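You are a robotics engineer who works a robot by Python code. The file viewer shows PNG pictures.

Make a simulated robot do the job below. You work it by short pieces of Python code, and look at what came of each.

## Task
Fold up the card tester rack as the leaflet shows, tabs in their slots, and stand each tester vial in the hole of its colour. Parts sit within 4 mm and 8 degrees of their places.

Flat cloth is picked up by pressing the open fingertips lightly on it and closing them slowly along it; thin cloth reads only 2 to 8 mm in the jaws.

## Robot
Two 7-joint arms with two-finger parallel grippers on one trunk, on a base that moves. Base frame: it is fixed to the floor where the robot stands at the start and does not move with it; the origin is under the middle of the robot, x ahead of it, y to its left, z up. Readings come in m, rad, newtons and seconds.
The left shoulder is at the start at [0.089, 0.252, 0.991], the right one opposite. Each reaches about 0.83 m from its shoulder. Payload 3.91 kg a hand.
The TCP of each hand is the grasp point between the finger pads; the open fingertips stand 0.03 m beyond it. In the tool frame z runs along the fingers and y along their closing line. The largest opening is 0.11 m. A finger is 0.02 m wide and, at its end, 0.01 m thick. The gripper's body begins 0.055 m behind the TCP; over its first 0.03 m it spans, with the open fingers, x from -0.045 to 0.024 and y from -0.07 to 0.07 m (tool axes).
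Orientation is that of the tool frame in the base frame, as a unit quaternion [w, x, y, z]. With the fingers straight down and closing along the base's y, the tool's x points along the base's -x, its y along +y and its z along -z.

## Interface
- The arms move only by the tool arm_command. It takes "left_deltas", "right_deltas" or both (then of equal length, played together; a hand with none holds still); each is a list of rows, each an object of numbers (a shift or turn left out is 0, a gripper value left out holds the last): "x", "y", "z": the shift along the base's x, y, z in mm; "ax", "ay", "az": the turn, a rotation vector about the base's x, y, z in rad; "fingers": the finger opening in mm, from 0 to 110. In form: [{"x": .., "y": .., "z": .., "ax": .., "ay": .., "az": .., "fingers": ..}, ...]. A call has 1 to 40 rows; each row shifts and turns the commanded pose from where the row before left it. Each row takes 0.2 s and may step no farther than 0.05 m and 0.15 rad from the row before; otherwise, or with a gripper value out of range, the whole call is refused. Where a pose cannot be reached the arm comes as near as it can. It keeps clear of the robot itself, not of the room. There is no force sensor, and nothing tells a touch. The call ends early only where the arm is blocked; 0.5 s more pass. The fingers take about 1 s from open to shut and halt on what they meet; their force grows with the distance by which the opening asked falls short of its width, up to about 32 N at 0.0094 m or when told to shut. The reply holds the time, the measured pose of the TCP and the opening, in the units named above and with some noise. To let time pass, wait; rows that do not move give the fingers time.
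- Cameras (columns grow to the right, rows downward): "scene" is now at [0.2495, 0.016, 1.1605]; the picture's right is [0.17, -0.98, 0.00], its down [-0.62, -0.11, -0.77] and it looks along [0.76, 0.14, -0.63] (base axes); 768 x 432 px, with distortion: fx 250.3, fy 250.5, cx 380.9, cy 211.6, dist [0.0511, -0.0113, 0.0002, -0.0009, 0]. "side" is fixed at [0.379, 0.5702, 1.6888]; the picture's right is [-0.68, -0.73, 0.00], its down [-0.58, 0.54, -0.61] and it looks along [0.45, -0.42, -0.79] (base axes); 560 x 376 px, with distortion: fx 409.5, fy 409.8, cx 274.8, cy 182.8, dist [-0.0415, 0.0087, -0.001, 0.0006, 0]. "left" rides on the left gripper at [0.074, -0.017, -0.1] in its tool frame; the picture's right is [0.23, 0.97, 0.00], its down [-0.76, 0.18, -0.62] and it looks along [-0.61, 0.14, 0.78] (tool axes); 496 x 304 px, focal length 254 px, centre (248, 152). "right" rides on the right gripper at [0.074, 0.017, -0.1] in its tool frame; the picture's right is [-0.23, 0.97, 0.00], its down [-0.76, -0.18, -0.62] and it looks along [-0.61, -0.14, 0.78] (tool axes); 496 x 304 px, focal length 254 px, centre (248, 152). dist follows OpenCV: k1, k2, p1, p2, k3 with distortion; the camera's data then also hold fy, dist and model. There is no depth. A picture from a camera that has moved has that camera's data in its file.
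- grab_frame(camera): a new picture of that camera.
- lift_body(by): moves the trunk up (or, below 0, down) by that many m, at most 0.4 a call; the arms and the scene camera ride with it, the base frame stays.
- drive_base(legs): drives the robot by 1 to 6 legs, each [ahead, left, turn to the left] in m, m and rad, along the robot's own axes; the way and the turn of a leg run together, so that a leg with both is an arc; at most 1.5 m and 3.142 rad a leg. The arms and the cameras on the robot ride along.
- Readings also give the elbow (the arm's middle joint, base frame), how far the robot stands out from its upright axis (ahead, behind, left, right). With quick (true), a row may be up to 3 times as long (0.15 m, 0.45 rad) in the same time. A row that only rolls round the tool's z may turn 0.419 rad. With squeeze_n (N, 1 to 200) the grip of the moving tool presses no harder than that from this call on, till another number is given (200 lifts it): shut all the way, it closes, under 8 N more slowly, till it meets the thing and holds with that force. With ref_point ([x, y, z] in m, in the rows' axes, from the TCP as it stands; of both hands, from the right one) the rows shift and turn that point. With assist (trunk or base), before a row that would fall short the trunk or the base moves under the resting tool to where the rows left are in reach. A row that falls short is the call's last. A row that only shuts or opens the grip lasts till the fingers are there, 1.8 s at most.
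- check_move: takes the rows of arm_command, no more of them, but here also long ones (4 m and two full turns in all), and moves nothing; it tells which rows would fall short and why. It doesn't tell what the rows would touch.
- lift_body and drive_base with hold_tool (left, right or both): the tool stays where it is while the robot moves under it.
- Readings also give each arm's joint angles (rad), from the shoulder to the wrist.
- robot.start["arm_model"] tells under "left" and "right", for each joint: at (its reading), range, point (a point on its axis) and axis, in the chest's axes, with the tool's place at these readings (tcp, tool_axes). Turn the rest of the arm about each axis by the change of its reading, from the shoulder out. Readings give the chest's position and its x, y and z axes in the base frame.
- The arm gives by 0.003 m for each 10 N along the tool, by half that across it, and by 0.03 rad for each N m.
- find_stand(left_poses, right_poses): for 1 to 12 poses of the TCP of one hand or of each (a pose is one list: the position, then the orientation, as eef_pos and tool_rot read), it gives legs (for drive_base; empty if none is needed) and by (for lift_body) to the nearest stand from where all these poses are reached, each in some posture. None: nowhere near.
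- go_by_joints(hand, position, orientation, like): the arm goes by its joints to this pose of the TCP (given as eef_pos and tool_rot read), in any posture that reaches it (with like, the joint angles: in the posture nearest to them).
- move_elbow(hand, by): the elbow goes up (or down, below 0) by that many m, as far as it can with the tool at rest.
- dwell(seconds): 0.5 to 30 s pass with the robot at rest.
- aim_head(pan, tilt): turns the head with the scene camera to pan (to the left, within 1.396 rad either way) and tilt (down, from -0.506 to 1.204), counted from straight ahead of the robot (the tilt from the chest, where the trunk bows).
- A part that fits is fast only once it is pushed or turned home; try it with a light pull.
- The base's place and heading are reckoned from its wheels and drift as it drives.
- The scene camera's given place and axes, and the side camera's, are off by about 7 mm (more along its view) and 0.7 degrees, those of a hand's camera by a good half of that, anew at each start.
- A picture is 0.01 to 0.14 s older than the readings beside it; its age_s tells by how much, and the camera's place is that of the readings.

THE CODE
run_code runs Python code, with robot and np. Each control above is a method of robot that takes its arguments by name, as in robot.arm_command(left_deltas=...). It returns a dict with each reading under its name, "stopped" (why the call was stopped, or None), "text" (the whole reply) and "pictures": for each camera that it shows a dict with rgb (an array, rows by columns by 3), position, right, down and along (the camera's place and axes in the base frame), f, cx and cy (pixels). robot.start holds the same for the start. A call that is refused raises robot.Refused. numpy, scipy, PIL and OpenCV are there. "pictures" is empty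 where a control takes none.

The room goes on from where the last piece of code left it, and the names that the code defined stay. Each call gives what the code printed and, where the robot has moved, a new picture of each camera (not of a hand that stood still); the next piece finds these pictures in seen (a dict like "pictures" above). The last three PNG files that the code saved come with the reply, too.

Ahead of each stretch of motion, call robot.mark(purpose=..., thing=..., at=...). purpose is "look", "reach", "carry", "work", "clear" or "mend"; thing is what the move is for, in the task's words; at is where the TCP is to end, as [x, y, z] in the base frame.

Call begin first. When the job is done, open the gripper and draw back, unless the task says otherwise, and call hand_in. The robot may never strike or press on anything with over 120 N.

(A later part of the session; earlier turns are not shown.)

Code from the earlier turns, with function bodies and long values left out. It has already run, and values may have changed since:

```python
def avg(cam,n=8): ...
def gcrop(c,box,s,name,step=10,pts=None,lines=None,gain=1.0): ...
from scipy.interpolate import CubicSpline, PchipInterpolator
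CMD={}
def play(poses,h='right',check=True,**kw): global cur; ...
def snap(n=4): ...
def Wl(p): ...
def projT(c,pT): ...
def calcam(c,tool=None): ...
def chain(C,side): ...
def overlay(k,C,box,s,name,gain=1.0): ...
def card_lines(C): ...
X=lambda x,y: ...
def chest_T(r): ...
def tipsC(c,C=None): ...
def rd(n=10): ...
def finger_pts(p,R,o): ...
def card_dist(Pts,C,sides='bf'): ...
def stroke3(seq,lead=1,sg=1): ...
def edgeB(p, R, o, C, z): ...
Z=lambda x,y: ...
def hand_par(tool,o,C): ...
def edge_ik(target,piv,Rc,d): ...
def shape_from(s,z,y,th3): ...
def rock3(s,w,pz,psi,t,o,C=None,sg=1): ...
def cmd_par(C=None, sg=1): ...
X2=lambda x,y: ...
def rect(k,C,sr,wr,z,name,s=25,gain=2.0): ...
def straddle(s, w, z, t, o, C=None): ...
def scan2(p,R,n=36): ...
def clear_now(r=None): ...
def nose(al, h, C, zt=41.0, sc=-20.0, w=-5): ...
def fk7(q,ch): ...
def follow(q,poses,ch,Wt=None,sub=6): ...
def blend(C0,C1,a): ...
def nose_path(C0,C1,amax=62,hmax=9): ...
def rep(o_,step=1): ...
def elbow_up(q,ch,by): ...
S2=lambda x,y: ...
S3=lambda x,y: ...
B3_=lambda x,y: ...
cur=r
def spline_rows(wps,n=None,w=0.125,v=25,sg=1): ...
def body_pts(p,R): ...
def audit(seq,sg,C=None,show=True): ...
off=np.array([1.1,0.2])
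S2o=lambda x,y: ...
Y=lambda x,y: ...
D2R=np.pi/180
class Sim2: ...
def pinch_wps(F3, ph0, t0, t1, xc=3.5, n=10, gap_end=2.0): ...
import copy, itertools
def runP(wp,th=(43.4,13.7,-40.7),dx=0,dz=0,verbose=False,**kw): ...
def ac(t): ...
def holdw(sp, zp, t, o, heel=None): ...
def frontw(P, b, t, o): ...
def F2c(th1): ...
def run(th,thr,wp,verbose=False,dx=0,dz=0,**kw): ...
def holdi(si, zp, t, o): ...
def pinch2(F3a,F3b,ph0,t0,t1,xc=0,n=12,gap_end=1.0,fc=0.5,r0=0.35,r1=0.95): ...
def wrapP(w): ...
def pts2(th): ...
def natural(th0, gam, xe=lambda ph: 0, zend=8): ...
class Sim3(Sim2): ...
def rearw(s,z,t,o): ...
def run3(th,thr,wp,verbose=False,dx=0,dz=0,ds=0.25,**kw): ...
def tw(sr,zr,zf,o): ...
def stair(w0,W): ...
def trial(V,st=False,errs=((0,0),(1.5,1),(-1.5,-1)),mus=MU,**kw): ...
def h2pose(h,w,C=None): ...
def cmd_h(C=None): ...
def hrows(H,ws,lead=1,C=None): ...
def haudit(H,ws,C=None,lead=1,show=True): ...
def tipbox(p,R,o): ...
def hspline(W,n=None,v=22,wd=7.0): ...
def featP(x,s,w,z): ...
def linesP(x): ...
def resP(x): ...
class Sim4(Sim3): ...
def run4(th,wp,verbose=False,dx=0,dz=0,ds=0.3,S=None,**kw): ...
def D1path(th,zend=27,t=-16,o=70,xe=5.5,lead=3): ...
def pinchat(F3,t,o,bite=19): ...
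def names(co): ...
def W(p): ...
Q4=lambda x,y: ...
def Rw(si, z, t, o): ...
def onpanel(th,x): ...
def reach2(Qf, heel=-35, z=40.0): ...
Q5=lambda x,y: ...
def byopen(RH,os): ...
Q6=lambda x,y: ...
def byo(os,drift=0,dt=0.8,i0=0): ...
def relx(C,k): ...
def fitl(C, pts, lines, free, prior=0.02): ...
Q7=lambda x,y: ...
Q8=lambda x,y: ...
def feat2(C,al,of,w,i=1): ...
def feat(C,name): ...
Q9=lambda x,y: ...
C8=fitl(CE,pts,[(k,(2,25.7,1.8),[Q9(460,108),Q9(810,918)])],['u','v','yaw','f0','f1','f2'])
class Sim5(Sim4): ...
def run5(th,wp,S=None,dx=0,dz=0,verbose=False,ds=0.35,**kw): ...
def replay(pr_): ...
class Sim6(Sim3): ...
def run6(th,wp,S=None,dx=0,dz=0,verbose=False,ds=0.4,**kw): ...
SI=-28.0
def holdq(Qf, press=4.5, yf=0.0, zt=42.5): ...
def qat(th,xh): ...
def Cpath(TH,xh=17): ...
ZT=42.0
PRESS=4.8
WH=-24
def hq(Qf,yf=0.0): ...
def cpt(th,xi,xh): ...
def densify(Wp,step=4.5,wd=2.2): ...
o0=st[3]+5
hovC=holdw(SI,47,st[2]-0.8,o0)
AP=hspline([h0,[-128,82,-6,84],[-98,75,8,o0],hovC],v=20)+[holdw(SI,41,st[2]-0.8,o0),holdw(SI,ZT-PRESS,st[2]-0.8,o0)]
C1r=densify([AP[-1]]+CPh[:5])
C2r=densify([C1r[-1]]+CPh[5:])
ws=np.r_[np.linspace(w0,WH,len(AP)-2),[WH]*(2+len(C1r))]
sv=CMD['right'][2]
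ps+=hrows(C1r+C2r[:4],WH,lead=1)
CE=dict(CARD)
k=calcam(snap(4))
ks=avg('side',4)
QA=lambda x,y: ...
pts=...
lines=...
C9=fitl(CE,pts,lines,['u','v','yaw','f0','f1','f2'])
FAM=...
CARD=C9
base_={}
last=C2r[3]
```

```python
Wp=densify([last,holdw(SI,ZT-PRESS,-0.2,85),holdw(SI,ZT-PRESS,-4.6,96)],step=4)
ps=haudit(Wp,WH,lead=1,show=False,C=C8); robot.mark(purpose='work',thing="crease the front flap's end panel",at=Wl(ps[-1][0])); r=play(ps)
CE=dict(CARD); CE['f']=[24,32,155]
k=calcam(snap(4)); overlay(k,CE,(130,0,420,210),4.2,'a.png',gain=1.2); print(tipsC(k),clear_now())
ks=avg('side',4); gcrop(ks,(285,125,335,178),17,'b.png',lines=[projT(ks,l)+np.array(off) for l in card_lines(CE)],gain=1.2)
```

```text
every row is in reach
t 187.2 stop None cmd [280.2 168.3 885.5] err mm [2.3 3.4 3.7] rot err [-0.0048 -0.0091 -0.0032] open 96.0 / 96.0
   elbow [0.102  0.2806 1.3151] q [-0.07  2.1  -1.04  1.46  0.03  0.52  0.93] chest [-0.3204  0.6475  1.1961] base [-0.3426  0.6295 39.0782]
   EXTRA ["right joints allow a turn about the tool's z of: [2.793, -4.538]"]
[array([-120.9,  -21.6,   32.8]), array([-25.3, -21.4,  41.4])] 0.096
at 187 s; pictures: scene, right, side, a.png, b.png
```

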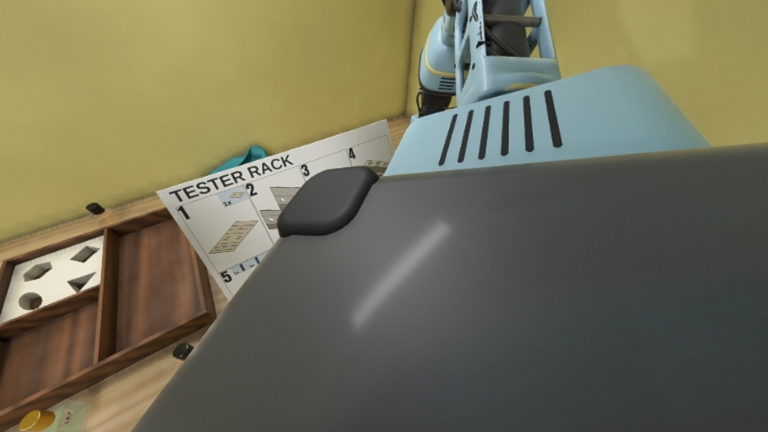

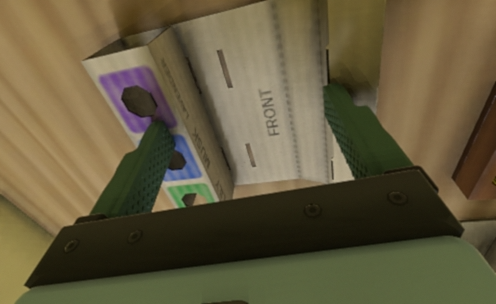

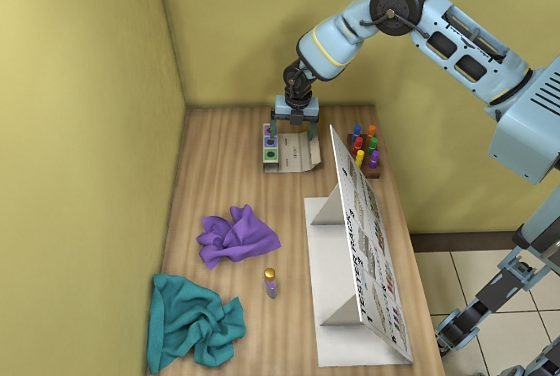

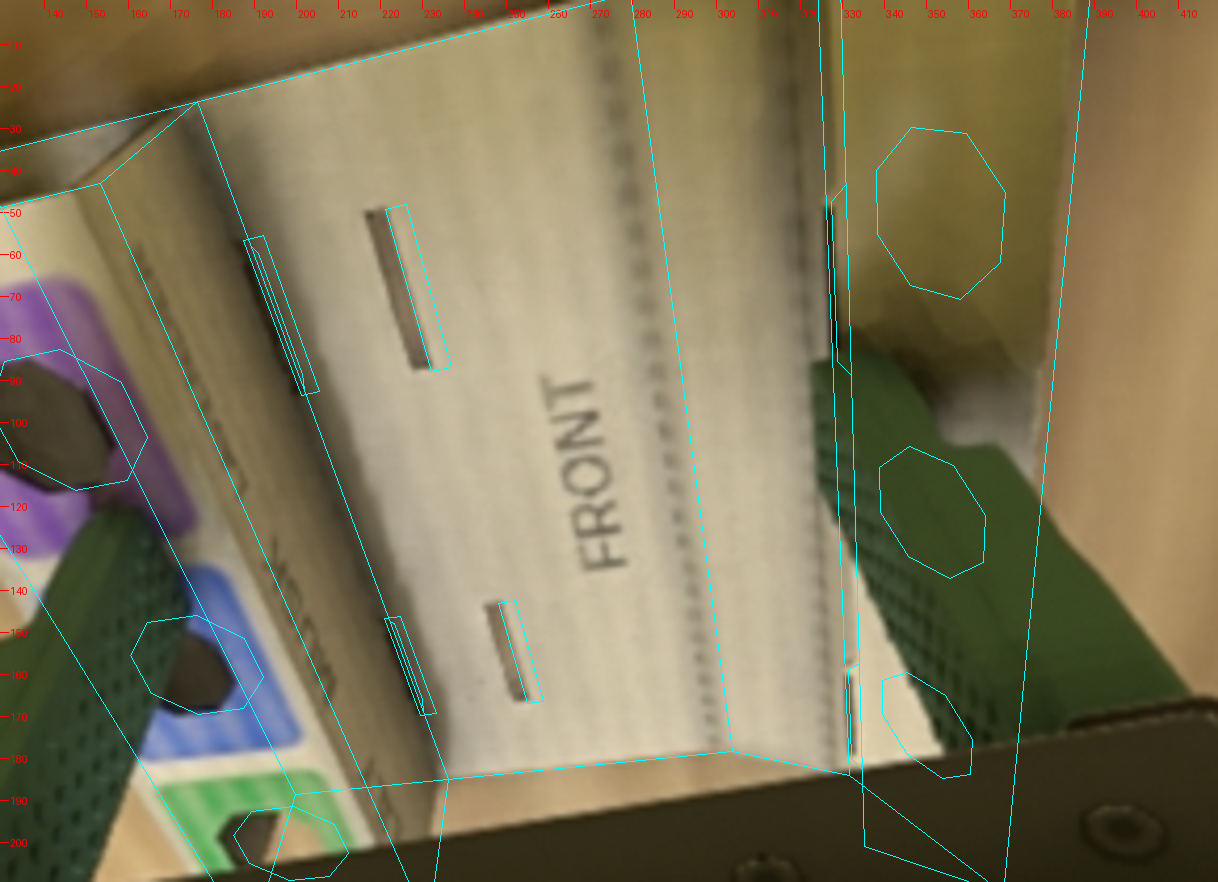

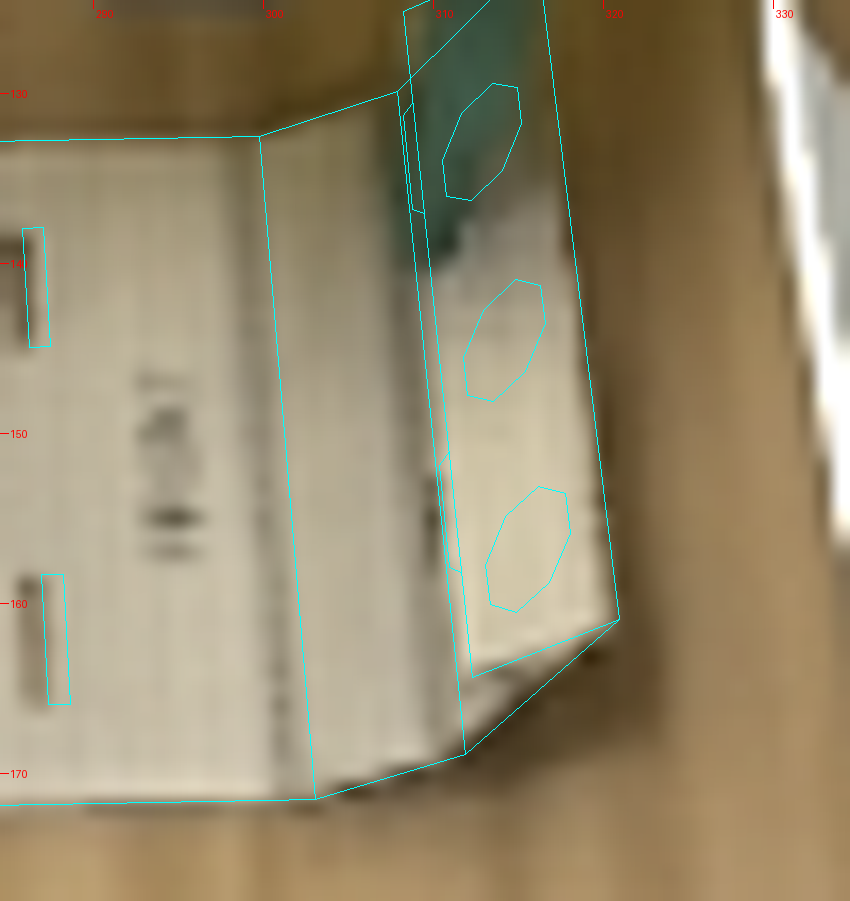

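```python
QB=lambda x,y:(130+x/4.2,y/4.2); S3o=lambda x,y:(285+x/17-0.5-off[0]+0.5,125+y/17-off[1])
pts=[(k,('f','slot',-39.7),QB(398,290)),(k,('f','slot',39.7),QB(506,652)),(ks,('x',25.7,1.8,74.7,2),S3o(465,682)),(ks,('x',0,1.8,74.7,2),S3o(617,620))]
lines=[(k,(2,25.7,1.8),[QB(836,10),QB(838,170)]),(k,(2,0,1.5),[QB(1080,20),QB(1035,420)]),(k,(1,0,0),[QB(815,500),QB(830,740)])]
CA=fitl(CE,pts,lines,['u','v','yaw','f0','f1','f2']); CARD=CA
h0,w0=cmd_h(); SI=h0[0]+np.cos(h0[2]*D2R)*(h0[3]/2+1)+np.sin(h0[2]*D2R)-1; WH=w0; print(np.round(h0,1),SI,w0,tipsC(k))
hw=lambda t_,o_:holdw(SI,ZT-PRESS,t_,o_)
REL=densify([h0,hw(0,88),hw(5,84),hw(10,84),hw(15,87),hw(17,93),hw(16.5,101)],step=5,wd=2.6)
for fam in FAM:
    S=run6(None,[[h[0]+3,h[1],h[2],h[3]] for h in Wp[:0]]+Wp,S=copy.deepcopy(base_[fam,0.45]),dz=0.3); S=run6(None,REL,S=S,dx=3,dz=0.3); print(fam,S.st(),S.con())
ps=haudit(REL,WH,lead=1,show=False,C=CARD); print([p_[2] and round(p_[2],1) for p_ in ps])
robot.mark(purpose='reach',thing="top panel of the rack's front flap",at=Wl(ps[-1][0])); r=play(ps)
CE=dict(CARD); CE['f']=[41,41,74]
k=calcam(snap(4)); overlay(k,CE,(110,0,400,210),4.2,'a.png',gain=1.2); print(tipsC(k),clear_now())
ks=avg('side',4); gcrop(ks,(255,110,335,180),12,'b.png',lines=[projT(ks,l)+np.array(off) for l in card_lines(CE)])
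```

```text
fit {'u': 361.8, 'v': 191.6, 'yaw': -0.7, 'f0': 22.3, 'f1': 27.3, 'f2': 162.2} res [ 0.1  0.2 -0.7  0.  -0.3 -0.4 -0.7 -0.1 -0.2  0.4 -0.7  1.   0.5 -0.2]
[-78.9  33.4  -4.6  96. ] -31.125067533781976 -24.274829503050242 [array([-124.2,  -21.3,   32.8]), array([-28.6, -20.8,  41.4])]
a ds   0.0 dz -0.1 b -0.1 th [39 38 73] o 100.3 tab [-109.9   68.8] b0-table:2.6 b1-table:11.7 Rp2-tt:14.1
b ds   0.0 dz -0.1 b -0.1 th [39 38 76] o 100.3 tab [-109.1   67.5] b0-table:2.6 b1-table:11.7 Rp2-tt:14.1
c ds   0.0 dz -0.1 b -0.1 th [28 40 71] o 100.3 tab [-122.1   67.2] b0-table:2.6 b1-table:11.7 Rp2-tt:14.1
every row is in reach
[None, 92.3, 89.3, None, 84.6, None, None, None, None, None, 91.6, 96.1, 101.0]
t 190.0 stop None cmd [290.5 168.2 905.1] err mm [1.  1.8 2.6] rot err [-0.0023 -0.0162  0.0013] open 100.4 / 101.0
   elbow [0.1343 0.309  1.272 ] q [-0.44  2.08 -0.77  1.08 -0.08  1.08  1.09] chest [-0.3207  0.6475  1.1961] base [-0.3426  0.6295 39.0782]
   EXTRA ["right joints allow a turn about the tool's z of: [2.269, -4.538]"]
[array([-126.3,  -22.5,   70.1]), array([-29.6, -22.5,  43.1])] 0.091
at 190 s; pictures: scene, right, side, a.png, b.png
```

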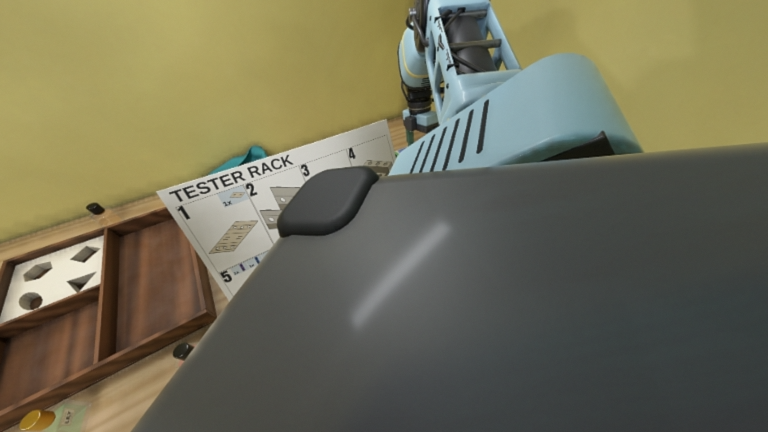

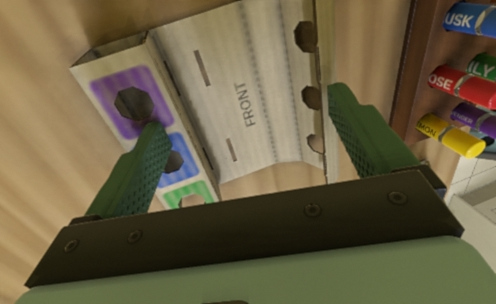

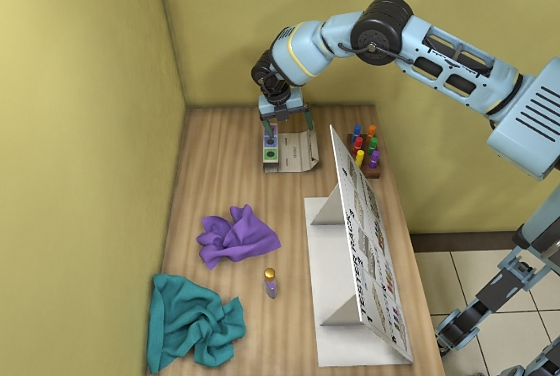

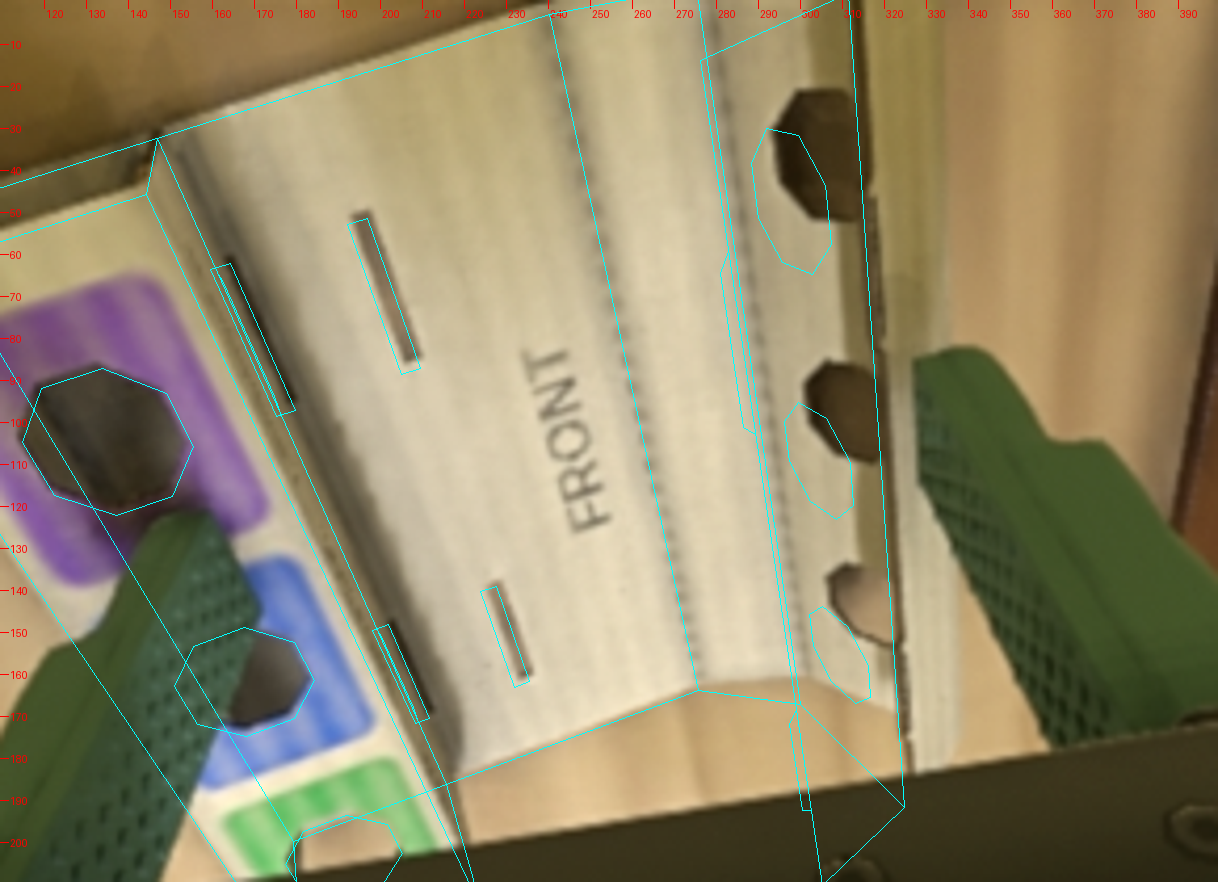

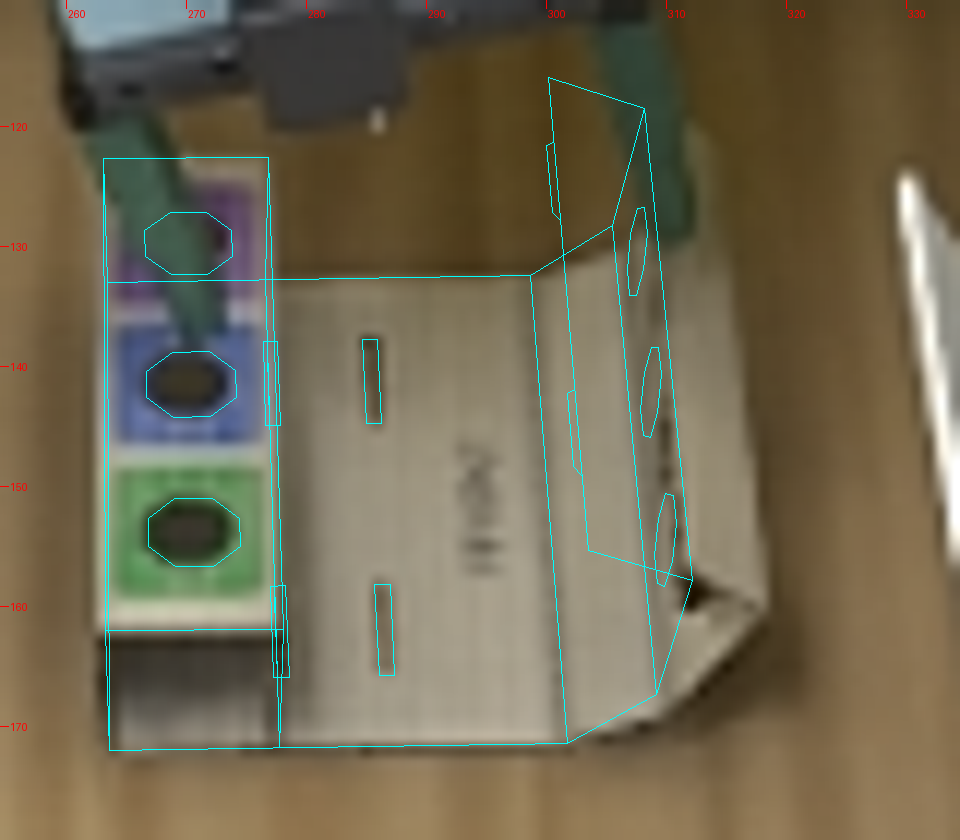

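```python
CE['f']=[26,29,92]
pts=[(k,('f','slot',-39.7),QA(388,286)),(k,('f','slot',39.7),QA(512,631)),(k,('f',0,74.7),QA(700,685)),(k,('f',1,74.7),QA(803,677)),(ks,('x',25.7,1.8,74.7,2),S2o(683,577)),(ks,('x',0,1.8,74.7,2),S2o(767,606)),(ks,('x',0,.9,74.7,1),S2o(662,712))]
lines=[(k,(2,25.7,0.9),[QA(858,10),QA(908,760)]),(k,(2,0,1.5),[QA(940,10),QA(958,740)]),(k,(1,0,0),[QA(712,10),QA(800,660)]),(k,(1,9.75,0),[QA(773,150),QA(803,392),QA(827,587)])]
CB=fitl(CE,pts,lines,['u','v','yaw','f0','f1','f2']); CARD=CB
print(np.round(chain(CB,'f')[0],1),tipsC(k),relx(CB,k))
overlay(k,CB,(200,0,400,210),4.5,'a.png',gain=1.2)
h0,w0=cmd_h(); SI=h0[0]+np.cos(h0[2]*D2R)*(h0[3]/2+8.5)+np.sin(h0[2]*D2R)-8.5; WH=w0; print(np.round(h0,1),SI,w0)
```

```text
fit {'u': 361.1, 'v': 190.7, 'yaw': -0.6, 'f0': 23.7, 'f1': 39.6, 'f2': 76.4} res [-0.8  1.2 -1.5  0.2 -0.3 -0.1  0.4 -0.3  0.4 -2.   0.4 -0.3  1.4 -0.2  0.  -0.5  0.2 -0.2  0.3  0.6  0.9  0.3 -0.2]
[[-104.4    0. ]
 [-127.8   10.3]
 [-145.4   45.2]
 [-125.8   61.8]] [array([-125.7,  -21.5,   70.1]), array([-29. , -21.5,  43.1])] [(31.2, 6.2), (87.4, -77.0)]
[-78.8  54.1  16.5 101. ] -30.48255827282595 -23.23230536954802
at 190 s; pictures: a.png
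```

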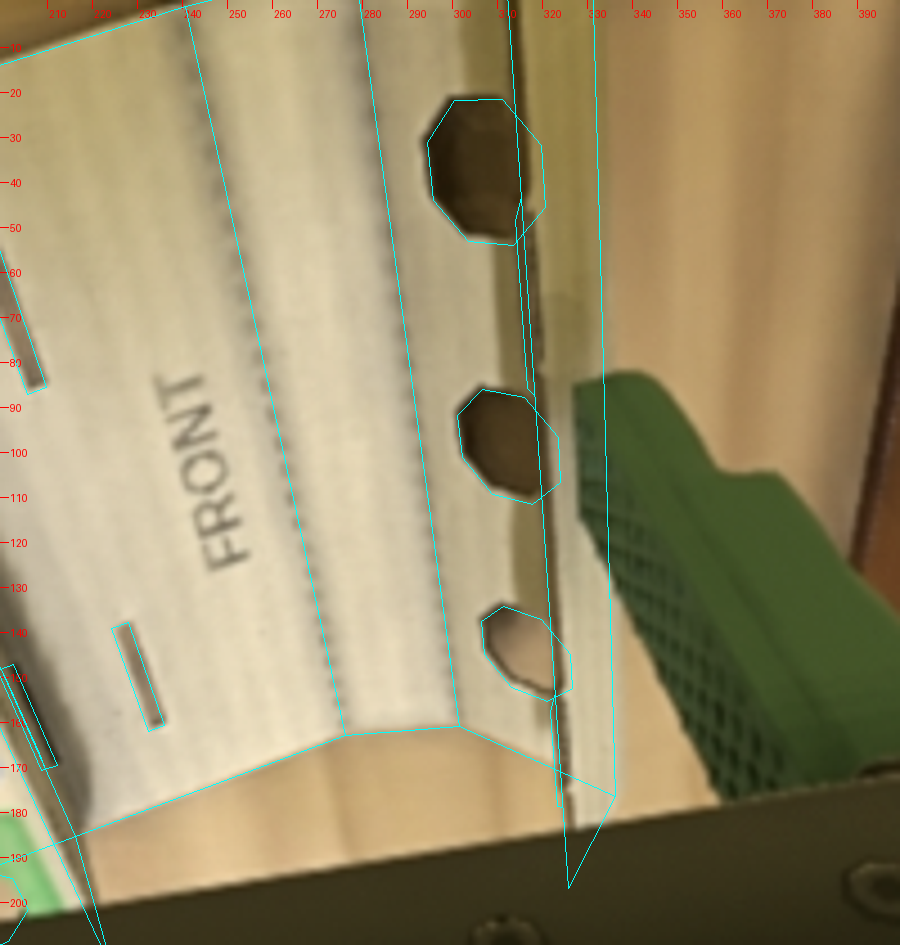

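```python
FAM={'a':dict(kk=(5,1,.67),fr=(20,14,2),yv=(30,28,22),hv=(.53,.53,.53)),'b':dict(kk=(2.4,1,.29),fr=(12,2,2),yv=(15,5,22),hv=(.53,.53,.53)),'c':dict(kk=(2,1,.5),fr=(35,14,2),yv=(59,28,22),hv=(.53,.53,.53)),
     'd':dict(kk=(5,1,.67),fr=(12,14,2),yv=(32,28,22),hv=(.53,.53,.53))}
def mk7(hand,fam,k=0.35,**kw):
    S=Sim6((23.7,39.6,76.4),hand,fam=fam,k=k,**kw); F=FAM[fam]; S.thr[0]=(43-F['fr'][0])*D2R; S.eta[0]=np.clip(-S.k[0]*(S.x[3]-S.thr[0]),-S.Mv[0],S.Mv[0]); return S
SI=-32.0; PRESS=5.0
def hq(Qf,yf=0.0,dt=0.3):
    h=holdq(np.array(Qf,float),press=0,yf=yf,zt=ZT-0.5); return holdw(SI,ZT-PRESS,h[2]+dt,h[3])
hw=lambda t_,o_:holdw(SI,ZT-PRESS,t_,o_)
R1k=[hq(q) for q in ((-129.5,11),(-121.5,12.5),(-113,18),(-105,20.5),(-97.5,19.5),(-91.5,16.5))]
Trk=[hq(q) for q in ((-101,21),(-102,27),(-98,33),(-92,34.5),(-88,33.5))]
print(np.round(R1k+Trk,1))
st=[holdw(SI,46,-17,110),hw(-17.3,110)]
R1r=densify([st[-1]]+R1k,step=4.2); Trr=densify([R1r[-1]]+Trk,step=4.2,wd=2.5); print(len(R1r),len(Trr))
BS={}
for fam in FAM:
    for mt in (0.35,0.8):
        S=mk7(st[0],fam,mt=mt,mp=1.3,mtab=.35); S=run6(None,st+R1r,S=S); s1=S.st(); f1=S.con(); BS[fam,mt]=copy.deepcopy(S); S=run6(None,Trr,S=S); O_,A_=S.frames()
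        print(fam,mt,s1,'|',f1,'\n      ->',S.st(),'y %.1f'%(A_[2].T@(O_[4]-O_[2]))[0],S.con())
S.draw('a.png',idx=[1,3,6,9,len(R1r)+1]+list(range(len(R1r)+3,len(S.log),2))[:4]+[len(S.log)-1],cols=5,sc=1.5,box=(-165,-8,5,110))
```

```text
[[-80.7  21.9 -16.9 102.4]
 [-76.7  22.6 -17.4  94.3]
 [-72.4  25.3 -15.7  84.6]
 [-68.4  26.6 -15.5  76.2]
 [-64.6  26.  -18.   69.4]
 [-61.6  24.5 -22.1  64.8]
 [-66.4  26.8 -16.   72.2]
 [-66.9  29.8 -11.2  71.7]
 [-65.   32.9  -6.9  66.7]
 [-62.   33.6  -6.2  60.5]
 [-60.   33.1  -7.7  56.7]]
13 10
a 0.35 ds   7.6 dz -0.2 b  0.0 th [98 17 76] o 68.5 tab [-57.   56.3] | b0-table:9.0 b1-table:7.0 t0-Rpad:0.8 t0-Rs1:0.8 Fp1-L1:8.9 Rp1-tw:0.8 Rp1-tt:9.7 
      -> ds   7.5 dz -0.2 b -0.1 th [75 77 76] o 57.1 tab [-57.5  22.7] y 17.6 b0-table:6.3 b1-table:10.0 Fp1-L2:1.2 Rp1-tt:15.1
a 0.8 ds   1.8 dz -0.1 b -0.0 th [ 25 154  28] o 67.8 tab [-63.4  -0.3] | b0-table:5.9 b1-table:8.6 a1-table:2.5 Fp2-L2:2.8 Rp1-tt:13.9 Ei-base:0.6 
      -> ds   1.8 dz -0.1 b -0.1 th [ 25 122  72] o 57.3 tab [-72.5  14.9] y 43.9 b0-table:4.8 b1-table:10.2 a1-table:1.3 e2-Fs1:0.5 Rp1-tt:15.6
b 0.35 ds   2.5 dz -0.2 b -0.0 th [118  42  81] o 67.6 tab [-41.6  12.8] | b0-table:7.3 b1-table:9.3 Fp1-L1:3.6 Rp1-tt:13.6 
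      -> ds   2.5 dz -0.1 b -0.1 th [82 74 76] o 57.0 tab [-54.4  19.3] y 18.7 b0-table:5.3 b1-table:10.9 Fp1-L2:0.6 Rp1-tt:15.4
b 0.8 ds   1.7 dz -0.2 b  0.0 th [121  41  83] o 67.5 tab [-41.7   9.7] | b0-table:9.1 b1-table:8.2 Fp1-L1:3.8 Rp1-tt:12.5 
      -> ds   1.8 dz -0.1 b -0.1 th [85 72 76] o 57.3 tab [-53.4  19.1] y 18.5 b0-table:5.7 b1-table:10.5 Fp1-L2:0.6 Rp1-tt:15.6
c 0.35 ds   4.0 dz -0.2 b -0.0 th [113  19  76] o 67.8 tab [-43.7  40.6] | b0-table:7.9 b1-table:8.6 Fp1-L1:4.9 Rp1-tt:12.8 
      -> ds   4.0 dz -0.1 b -0.1 th [85 69 76] o 57.0 tab [-53.3  22.3] y 16.5 b0-table:5.7 b1-table:10.5 Fp1-L2:1.1 Rp1-tt:15.1
c 0.8 ds   2.1 dz -0.1 b -0.0 th [ 25 154  27] o 67.8 tab [-63.2  -0.2] | b0-table:5.9 b1-table:8.8 a1-table:2.3 Fp2-L2:2.5 Rp1-tt:14.2 Ei-base:0.5 
      -> ds   2.1 dz -0.1 b -0.1 th [ 21 124  72] o 57.3 tab [-73.8  15.6] y 45.3 b0-table:4.3 b1-table:10.2 a1-table:1.9 e2-Fs1:0.5 Rp1-tt:15.6
d 0.35 ds   4.0 dz -0.2 b  0.0 th [111  18  76] o 68.1 tab [-45.3  43.2] | b0-table:9.4 b1-table:7.0 Fp1-L1:8.4 Rp1-tt:10.4 
      -> ds   4.0 dz -0.1 b -0.1 th [75 82 76] o 57.0 tab [-57.9  18.3] y 20.7 b0-table:5.7 b1-table:10.5 Fp1-L2:1.1 Rp1-tt:15.1
d 0.8 ds   3.6 dz -0.3 b  0.1 th [114  18  76] o 67.7 tab [-43.1  40.1] | b0-table:13.1 b1-table:4.5 Fp1-L1:8.6 Rp1-tt:7.7 
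      -> ds   3.6 dz -0.2 b -0.1 th [82 74 76] o 57.4 tab [-54.6  20.2] y 18.0 b0-table:6.2 b1-table:10.0 Fp1-L2:1.1 Rp1-tt:15.4
at 190 s; pictures: a.png
```

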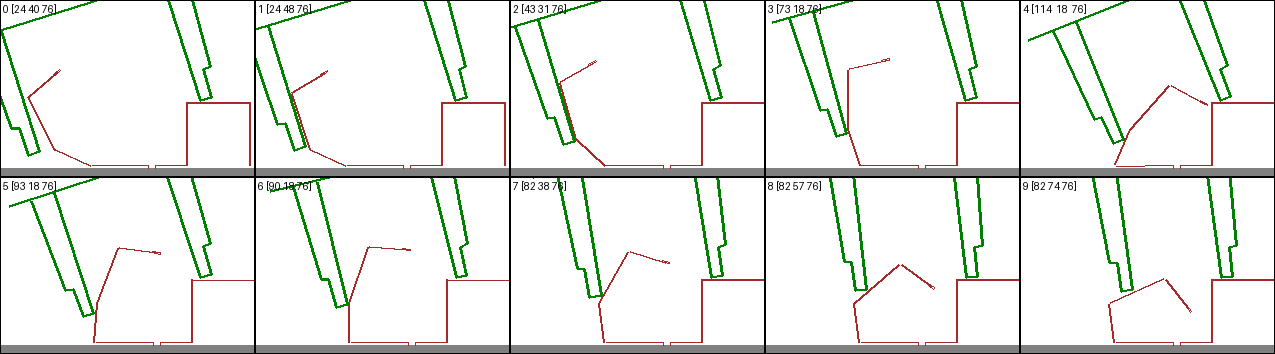

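```python
PRESS=6.8; h0,w0=cmd_h()
key=[h0,holdw(-30.5,44,15.5,104),holdw(-36,50,12,110),holdw(-43,50,5,110),holdw(-44,48.5,-3,110),holdw(-40,47,-11,110),holdw(-35.5,45,-17,110),holdw(-33.5,41,-18.3,110),holdw(-33.5,ZT-PRESS,-17.8,110)]
RS=hspline(key[:-2],v=12,wd=5.5)+key[-2:]
for h in RS: h[3]=110
RS[0][3]=101; RS[0]=holdw(SI+1.5,43,16.3,101); RS[1]=holdw(-33,48,14.5,110)
ps=haudit(RS,w0,lead=1)
```

```text
[-78.9  59.6  16.3 101. ] None ff 11.1 rf 0.1 body 81.0 arm 94 q [-0.43  2.08 -0.78  1.07 -0.08  1.09  1.09]
[-86.2  63.9  14.5 110. ] None ff 20.0 rf 5.2 body 87.9 arm 99 q [-0.35  2.11 -0.86  1.16 -0.07  1.03  1.07]
[-94.9  60.5   8.7 110. ] 110.0 ff 19.5 rf 8.3 body 87.4 arm 102 q [-0.22  2.14 -0.97  1.32 -0.03  0.85  1.02]
[-98.1  53.9   3.6 110. ] None ff 13.3 rf 7.5 body 78.0 arm 102 q [-0.13  2.15 -1.03  1.42 -0.    0.7   0.98]
[-98.8  47.7  -1.3 110. ] None ff 7.6 rf 6.8 body 69.5 arm 104 q [-0.05  2.14 -1.09  1.5   0.02  0.58  0.93]
[-97.7  41.9  -6.2 110. ] None ff 7.0 rf 6.1 body 61.3 arm 106 q [ 0.04  2.13 -1.14  1.56  0.04  0.45  0.88]
[-93.7  36.2 -11.1 110. ] None ff 5.1 rf 4.6 body 52.9 arm 108 q [ 0.14  2.11 -1.19  1.61  0.06  0.34  0.82]
[-90.   31.3 -15.  110. ] None ff 4.2 rf 3.3 body 45.4 arm 110 q [ 0.24  2.09 -1.25  1.64  0.07  0.26  0.77]
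[-87.8  28.7 -17.  110. ] None ff 3.8 rf 2.5 body 41.4 arm 111 q [ 0.29  2.07 -1.28  1.65  0.07  0.22  0.75]
[-85.4  23.5 -18.3 110. ] None ff 3.9 rf 0.0 body 35.1 arm 112 q [ 0.33  2.05 -1.29  1.65  0.07  0.19  0.73]
[-85.5  18.1 -17.8 110. ] None ff 5.4 rf 0.0 body 30.2 arm 110 q [ 0.31  2.04 -1.28  1.63  0.07  0.19  0.74]
every row is in reach
at 190 s; pictures: scene, side
```

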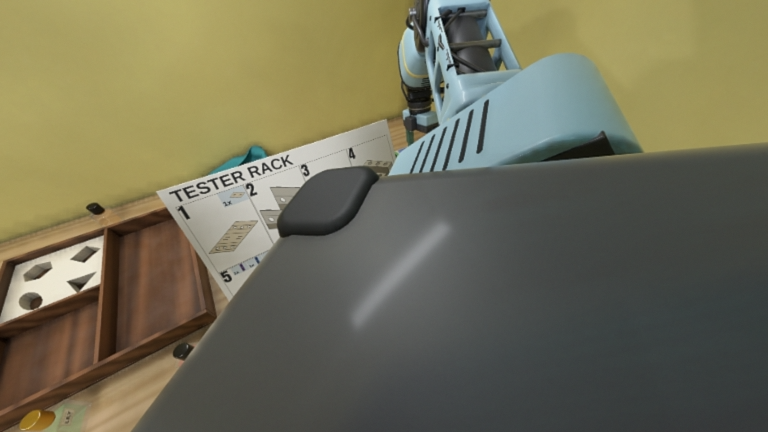

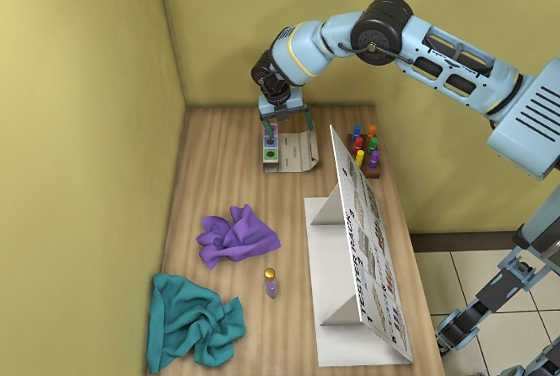

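```python
robot.mark(purpose='reach',thing="front wall of the rack's front flap",at=Wl(ps[-1][0])); r=play(ps)
k=calcam(snap(4)); overlay(k,CARD,(130,0,420,220),4.2,'a.png',gain=1.2); print(tipsC(k),clear_now())
```

```text
t 192.5 stop None cmd [266.2 168.5 868.9] err mm [-0.9  3.   6.1] rot err [-0.0075 -0.0209 -0.0023] open 109.8 / 110.0
   elbow [0.0566 0.2349 1.3148] q [ 0.33  2.05 -1.29  1.66  0.06  0.16  0.74] chest [-0.3229  0.6493  1.1966] base [-0.3427  0.6295 39.0782]
   EXTRA ["right joints allow a turn about the tool's z of: [3.142, -4.887]"]
[array([-137.7,  -20.5,    6.6]), array([-33.9, -20.5,  42.3])] 0.109
at 193 s; pictures: scene, right, side, a.png
```

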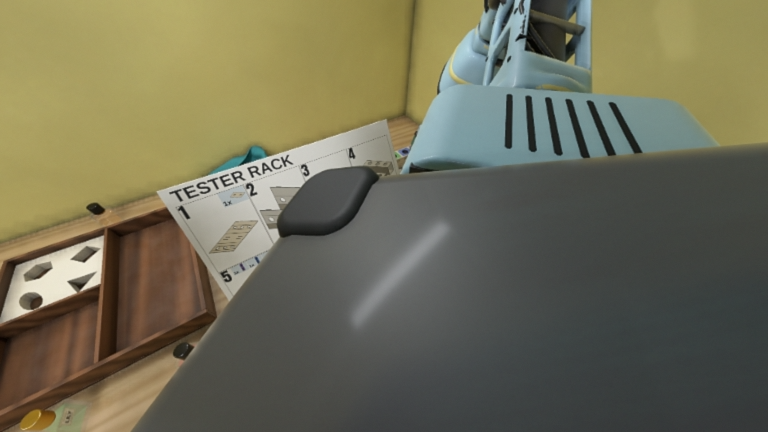

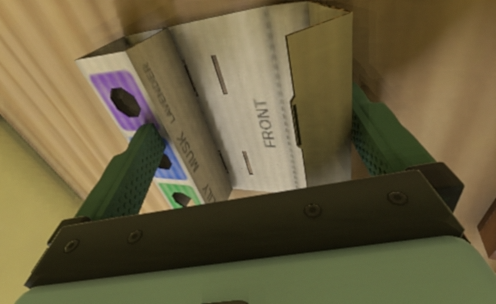

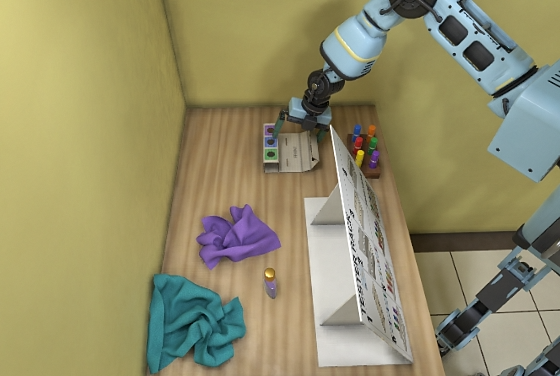

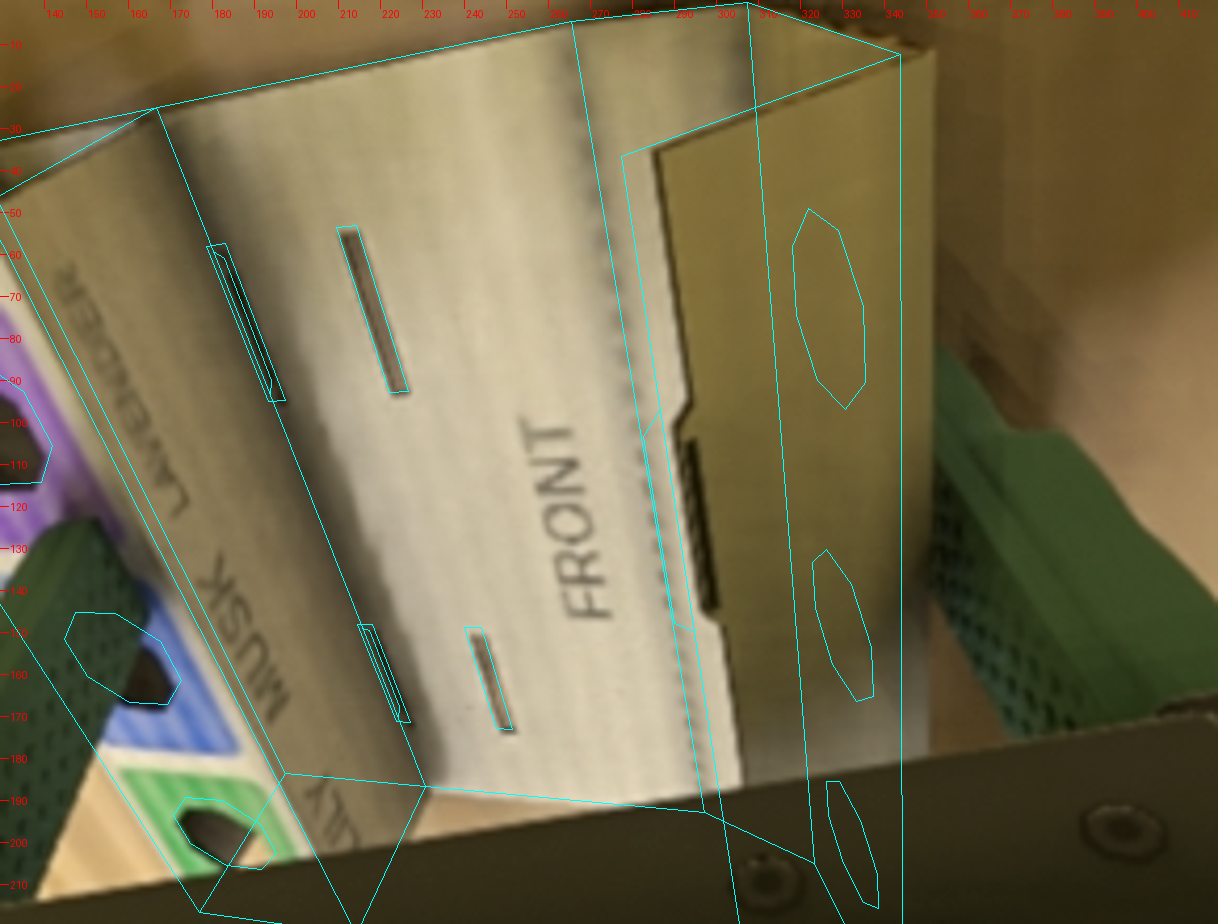

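```python
pts=[(k,('f','slot',-39.7),QB(375,312)),(k,('f','slot',39.7),QB(494,684)),(k,('x',25.7,1.8,-74.7,2),QB(660,152)),(k,('x',0,1.8,-74.7,2),QB(935,48)),(k,('f',0,-74.7),QB(565,22))]
lines=[(k,(2,25.7,1.8),[QB(690,380),QB(745,780)]),(k,(2,0,1.8),[QB(934,400),QB(928,740)])]
CC=fitl(CARD,pts,lines,['u','v','yaw','f0','f1','f2']); print(np.round(chain(CC,'f')[0],1),tipsC(k,CC),F2c(CC['f'][0]))
CARD=CC; h0,w0=cmd_h(); WH=w0; SI=h0[0]+np.cos(h0[2]*D2R)*(h0[3]/2+1)+np.sin(h0[2]*D2R)-1; print(np.round(h0,1),SI)
RA=tipsC(k)[1][[0,2]]
def hq(Qf,dt=1.2,yf=0.0):
    d_=RA-np.array(Qf,float); L_=np.hypot(*d_); t_=-np.degrees(np.arctan2(d_[1],d_[0])); return holdw(SI,ZT-PRESS,t_+dt,L_-yf)
hw=lambda t_,o_:holdw(SI,ZT-PRESS,t_,o_)
def tipfor(th1,b):
    q=F2c(th1); t_=-19
    for _ in range(3): p_=q-b*ac(t_)[0]; t_=-np.degrees(np.arctan2(RA[1]-p_[1],RA[0]-p_[0]))
    return p_
K1=[hq((-133,4.2)),hq((-128.5,3.2))]+[hq(tipfor(a_,b_)+[e_,0]) for a_,b_,e_ in ((27,6.3,1.2),(36,6,1.5),(48,5.5,2),(60,5,2),(72,5,2))]+[hq(q) for q in ((-104,20.3),(-97,19.5))]
print(np.round(K1,1))
R1r=densify([h0]+K1,step=3.6,wd=1.8); print(np.round(np.array(R1r)[:,2:],1).tolist())
def tosim(h): a,c=ac(h[2]); return holdw(SI-0.4,42.5-5.6,h[2]-1.2,h[3])
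st=[holdw(SI,46,-17,110),tosim(h0)]
for fam in FAM:
    out=[]
    for mt,mp,dz in ((0.35,1.0,0),(0.8,1.5,0),(0.8,2,-1.0),(0.5,1.0,1.0)):
        S=mk7(st[0],fam,mt=mt,mp=mp,mtab=.35); Wp=[tosim(h) for h in R1r]; Wp=[holdw(SI-0.4,42.5-5.6,h[2]+dz*0.55,h[3]) for h in Wp]
        S=run6(None,st+Wp,S=S); out.append('%s ds%.0f F%.0f'%(np.round(S.x[3:6]/D2R).astype(int),S.x[0]+104.4,S.Fmax))
    print(fam,out)
```

```text
fit {'u': 360.7, 'v': 191.9, 'yaw': -0.1, 'f0': 23.5, 'f1': 36.8, 'f2': 77.5} res [-0.4  0.7 -0.7 -0.8 -0.3  0.3  0.1 -0.4  0.8  0.1  0.1  0.3 -0.4  0.3]
[[-104.4    0. ]
 [-127.9   10.2]
 [-147.2   44.2]
 [-128.2   61.4]] [array([-137.5,  -20.5,    6.6]), array([-33.7, -21.3,  42.3])] [-128.595     8.5558]
[-85.3  18.1 -17.8 110. ] -33.30544522541794
[[-82.9  16.9 -19.8 106.4]
 [-80.7  16.4 -21.2 102.5]
 [-78.6  16.8 -21.6  98.4]
 [-77.7  18.7 -19.9  95.2]
 [-75.9  21.  -18.   90.4]
 [-74.   22.9 -16.4  85.6]
 [-71.7  24.1 -15.7  80.4]
 [-68.4  24.7 -16.2  73.7]
 [-64.8  24.2 -18.6  67.3]]
[[-19.1, 110.0], [-20.3, 105.3], [-21.2, 105.3], [-21.6, 99.0], [-20.8, 99.0], [-19.4, 94.1], [-18.4, 94.1], [-17.3, 88.7], [-16.4, 88.7], [-15.8, 82.6], [-15.7, 79.2], [-15.9, 75.7], [-16.4, 72.6], [-17.3, 72.6], [-18.6, 67.3]]
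a ['[110  30  76] ds0 F19', '[111  31  76] ds-0 F19', '[113  30  77] ds-1 F20', '[109  30  76] ds0 F19']
b ['[113  41  78] ds0 F17', '[113  41  78] ds-0 F17', '[116  42  80] ds-1 F17', '[112  41  77] ds-0 F17']
c ['[112  27  76] ds0 F18', '[112  30  76] ds-0 F18', '[114  29  79] ds-1 F18', '[111  27  76] ds0 F18']
d ['[110  27  76] ds0 F18', '[111  29  76] ds-0 F18', '[113  29  77] ds-1 F19', '[109  27  76] ds0 F18']
at 193 s; pictures: none, as the robot has not moved
```

```python
A_=np.array([h0]+K1)[::-1]; ft=PchipInterpolator(A_[:,3],A_[:,2])
oc=[106.6,103.2,99.8,98.2,96.5,94.8,93.2,91.5,89.8,86.4,83,79.6,76.2,72.8,69.5]
of=[106.6,103.2,99.8,99.8,96.5,96.5,93.2,93.2,89.8,86.4,83,79.6,76.2,72.8,69.5]
of=[106.6,103.2,99.8,96.5,96.5,93.2,93.2,89.8,89.8,86.4,83,79.6,76.2,72.8,69.5]
R1r=[hw(float(ft(a_)),a_)[:3]+[b_] for a_,b_ in zip(oc,of)]
ps=haudit(R1r,WH,lead=1,show=False); o_=follow(cur['right_joint angles'],ps,chest_T(cur),sub=3); print([p_[2] for p_ in ps],min(x[2] for x in o_),min(x[0][5] for x in o_))
robot.mark(purpose='work',thing="fold the rack's front wall upright",at=Wl(ps[-1][0])); r=play(ps)
CE=dict(CARD); CE['f']=[104,34,77]
k=calcam(snap(4)); overlay(k,CE,(110,0,400,220),4.2,'a.png',gain=1.2); print(tipsC(k),clear_now())
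ks=avg('side',4); gcrop(ks,(255,110,335,180),12,'b.png',lines=[projT(ks,l)+np.array(off) for l in card_lines(CE)])
```

```text
every row is in reach
[None, 106.6, 103.2, 99.8, 96.5, None, 93.2, None, 89.8, None, 86.4, 83.0, 79.6, 76.2, 72.8, 69.5] 0.10561404144495964 0.13256917213710542
t 195.8 stop None cmd [285.5 168.3 875.4] err mm [0.  3.1 4.5] rot err [-0.0031 -0.0113 -0.0047] open 71.1 / 69.5
   elbow [0.0677 0.244  1.3156] q [ 0.23  2.05 -1.2   1.59  0.06  0.23  0.78] chest [-0.3225  0.649   1.1965] base [-0.3426  0.6295 39.0782]
   EXTRA ["right joints allow a turn about the tool's z of: [3.142, -4.712]"]
[array([-99.5, -20.6,  18.1]), array([-32. , -20.9,  40.3])] 0.104
at 196 s; pictures: scene, right, side, a.png, b.png
```

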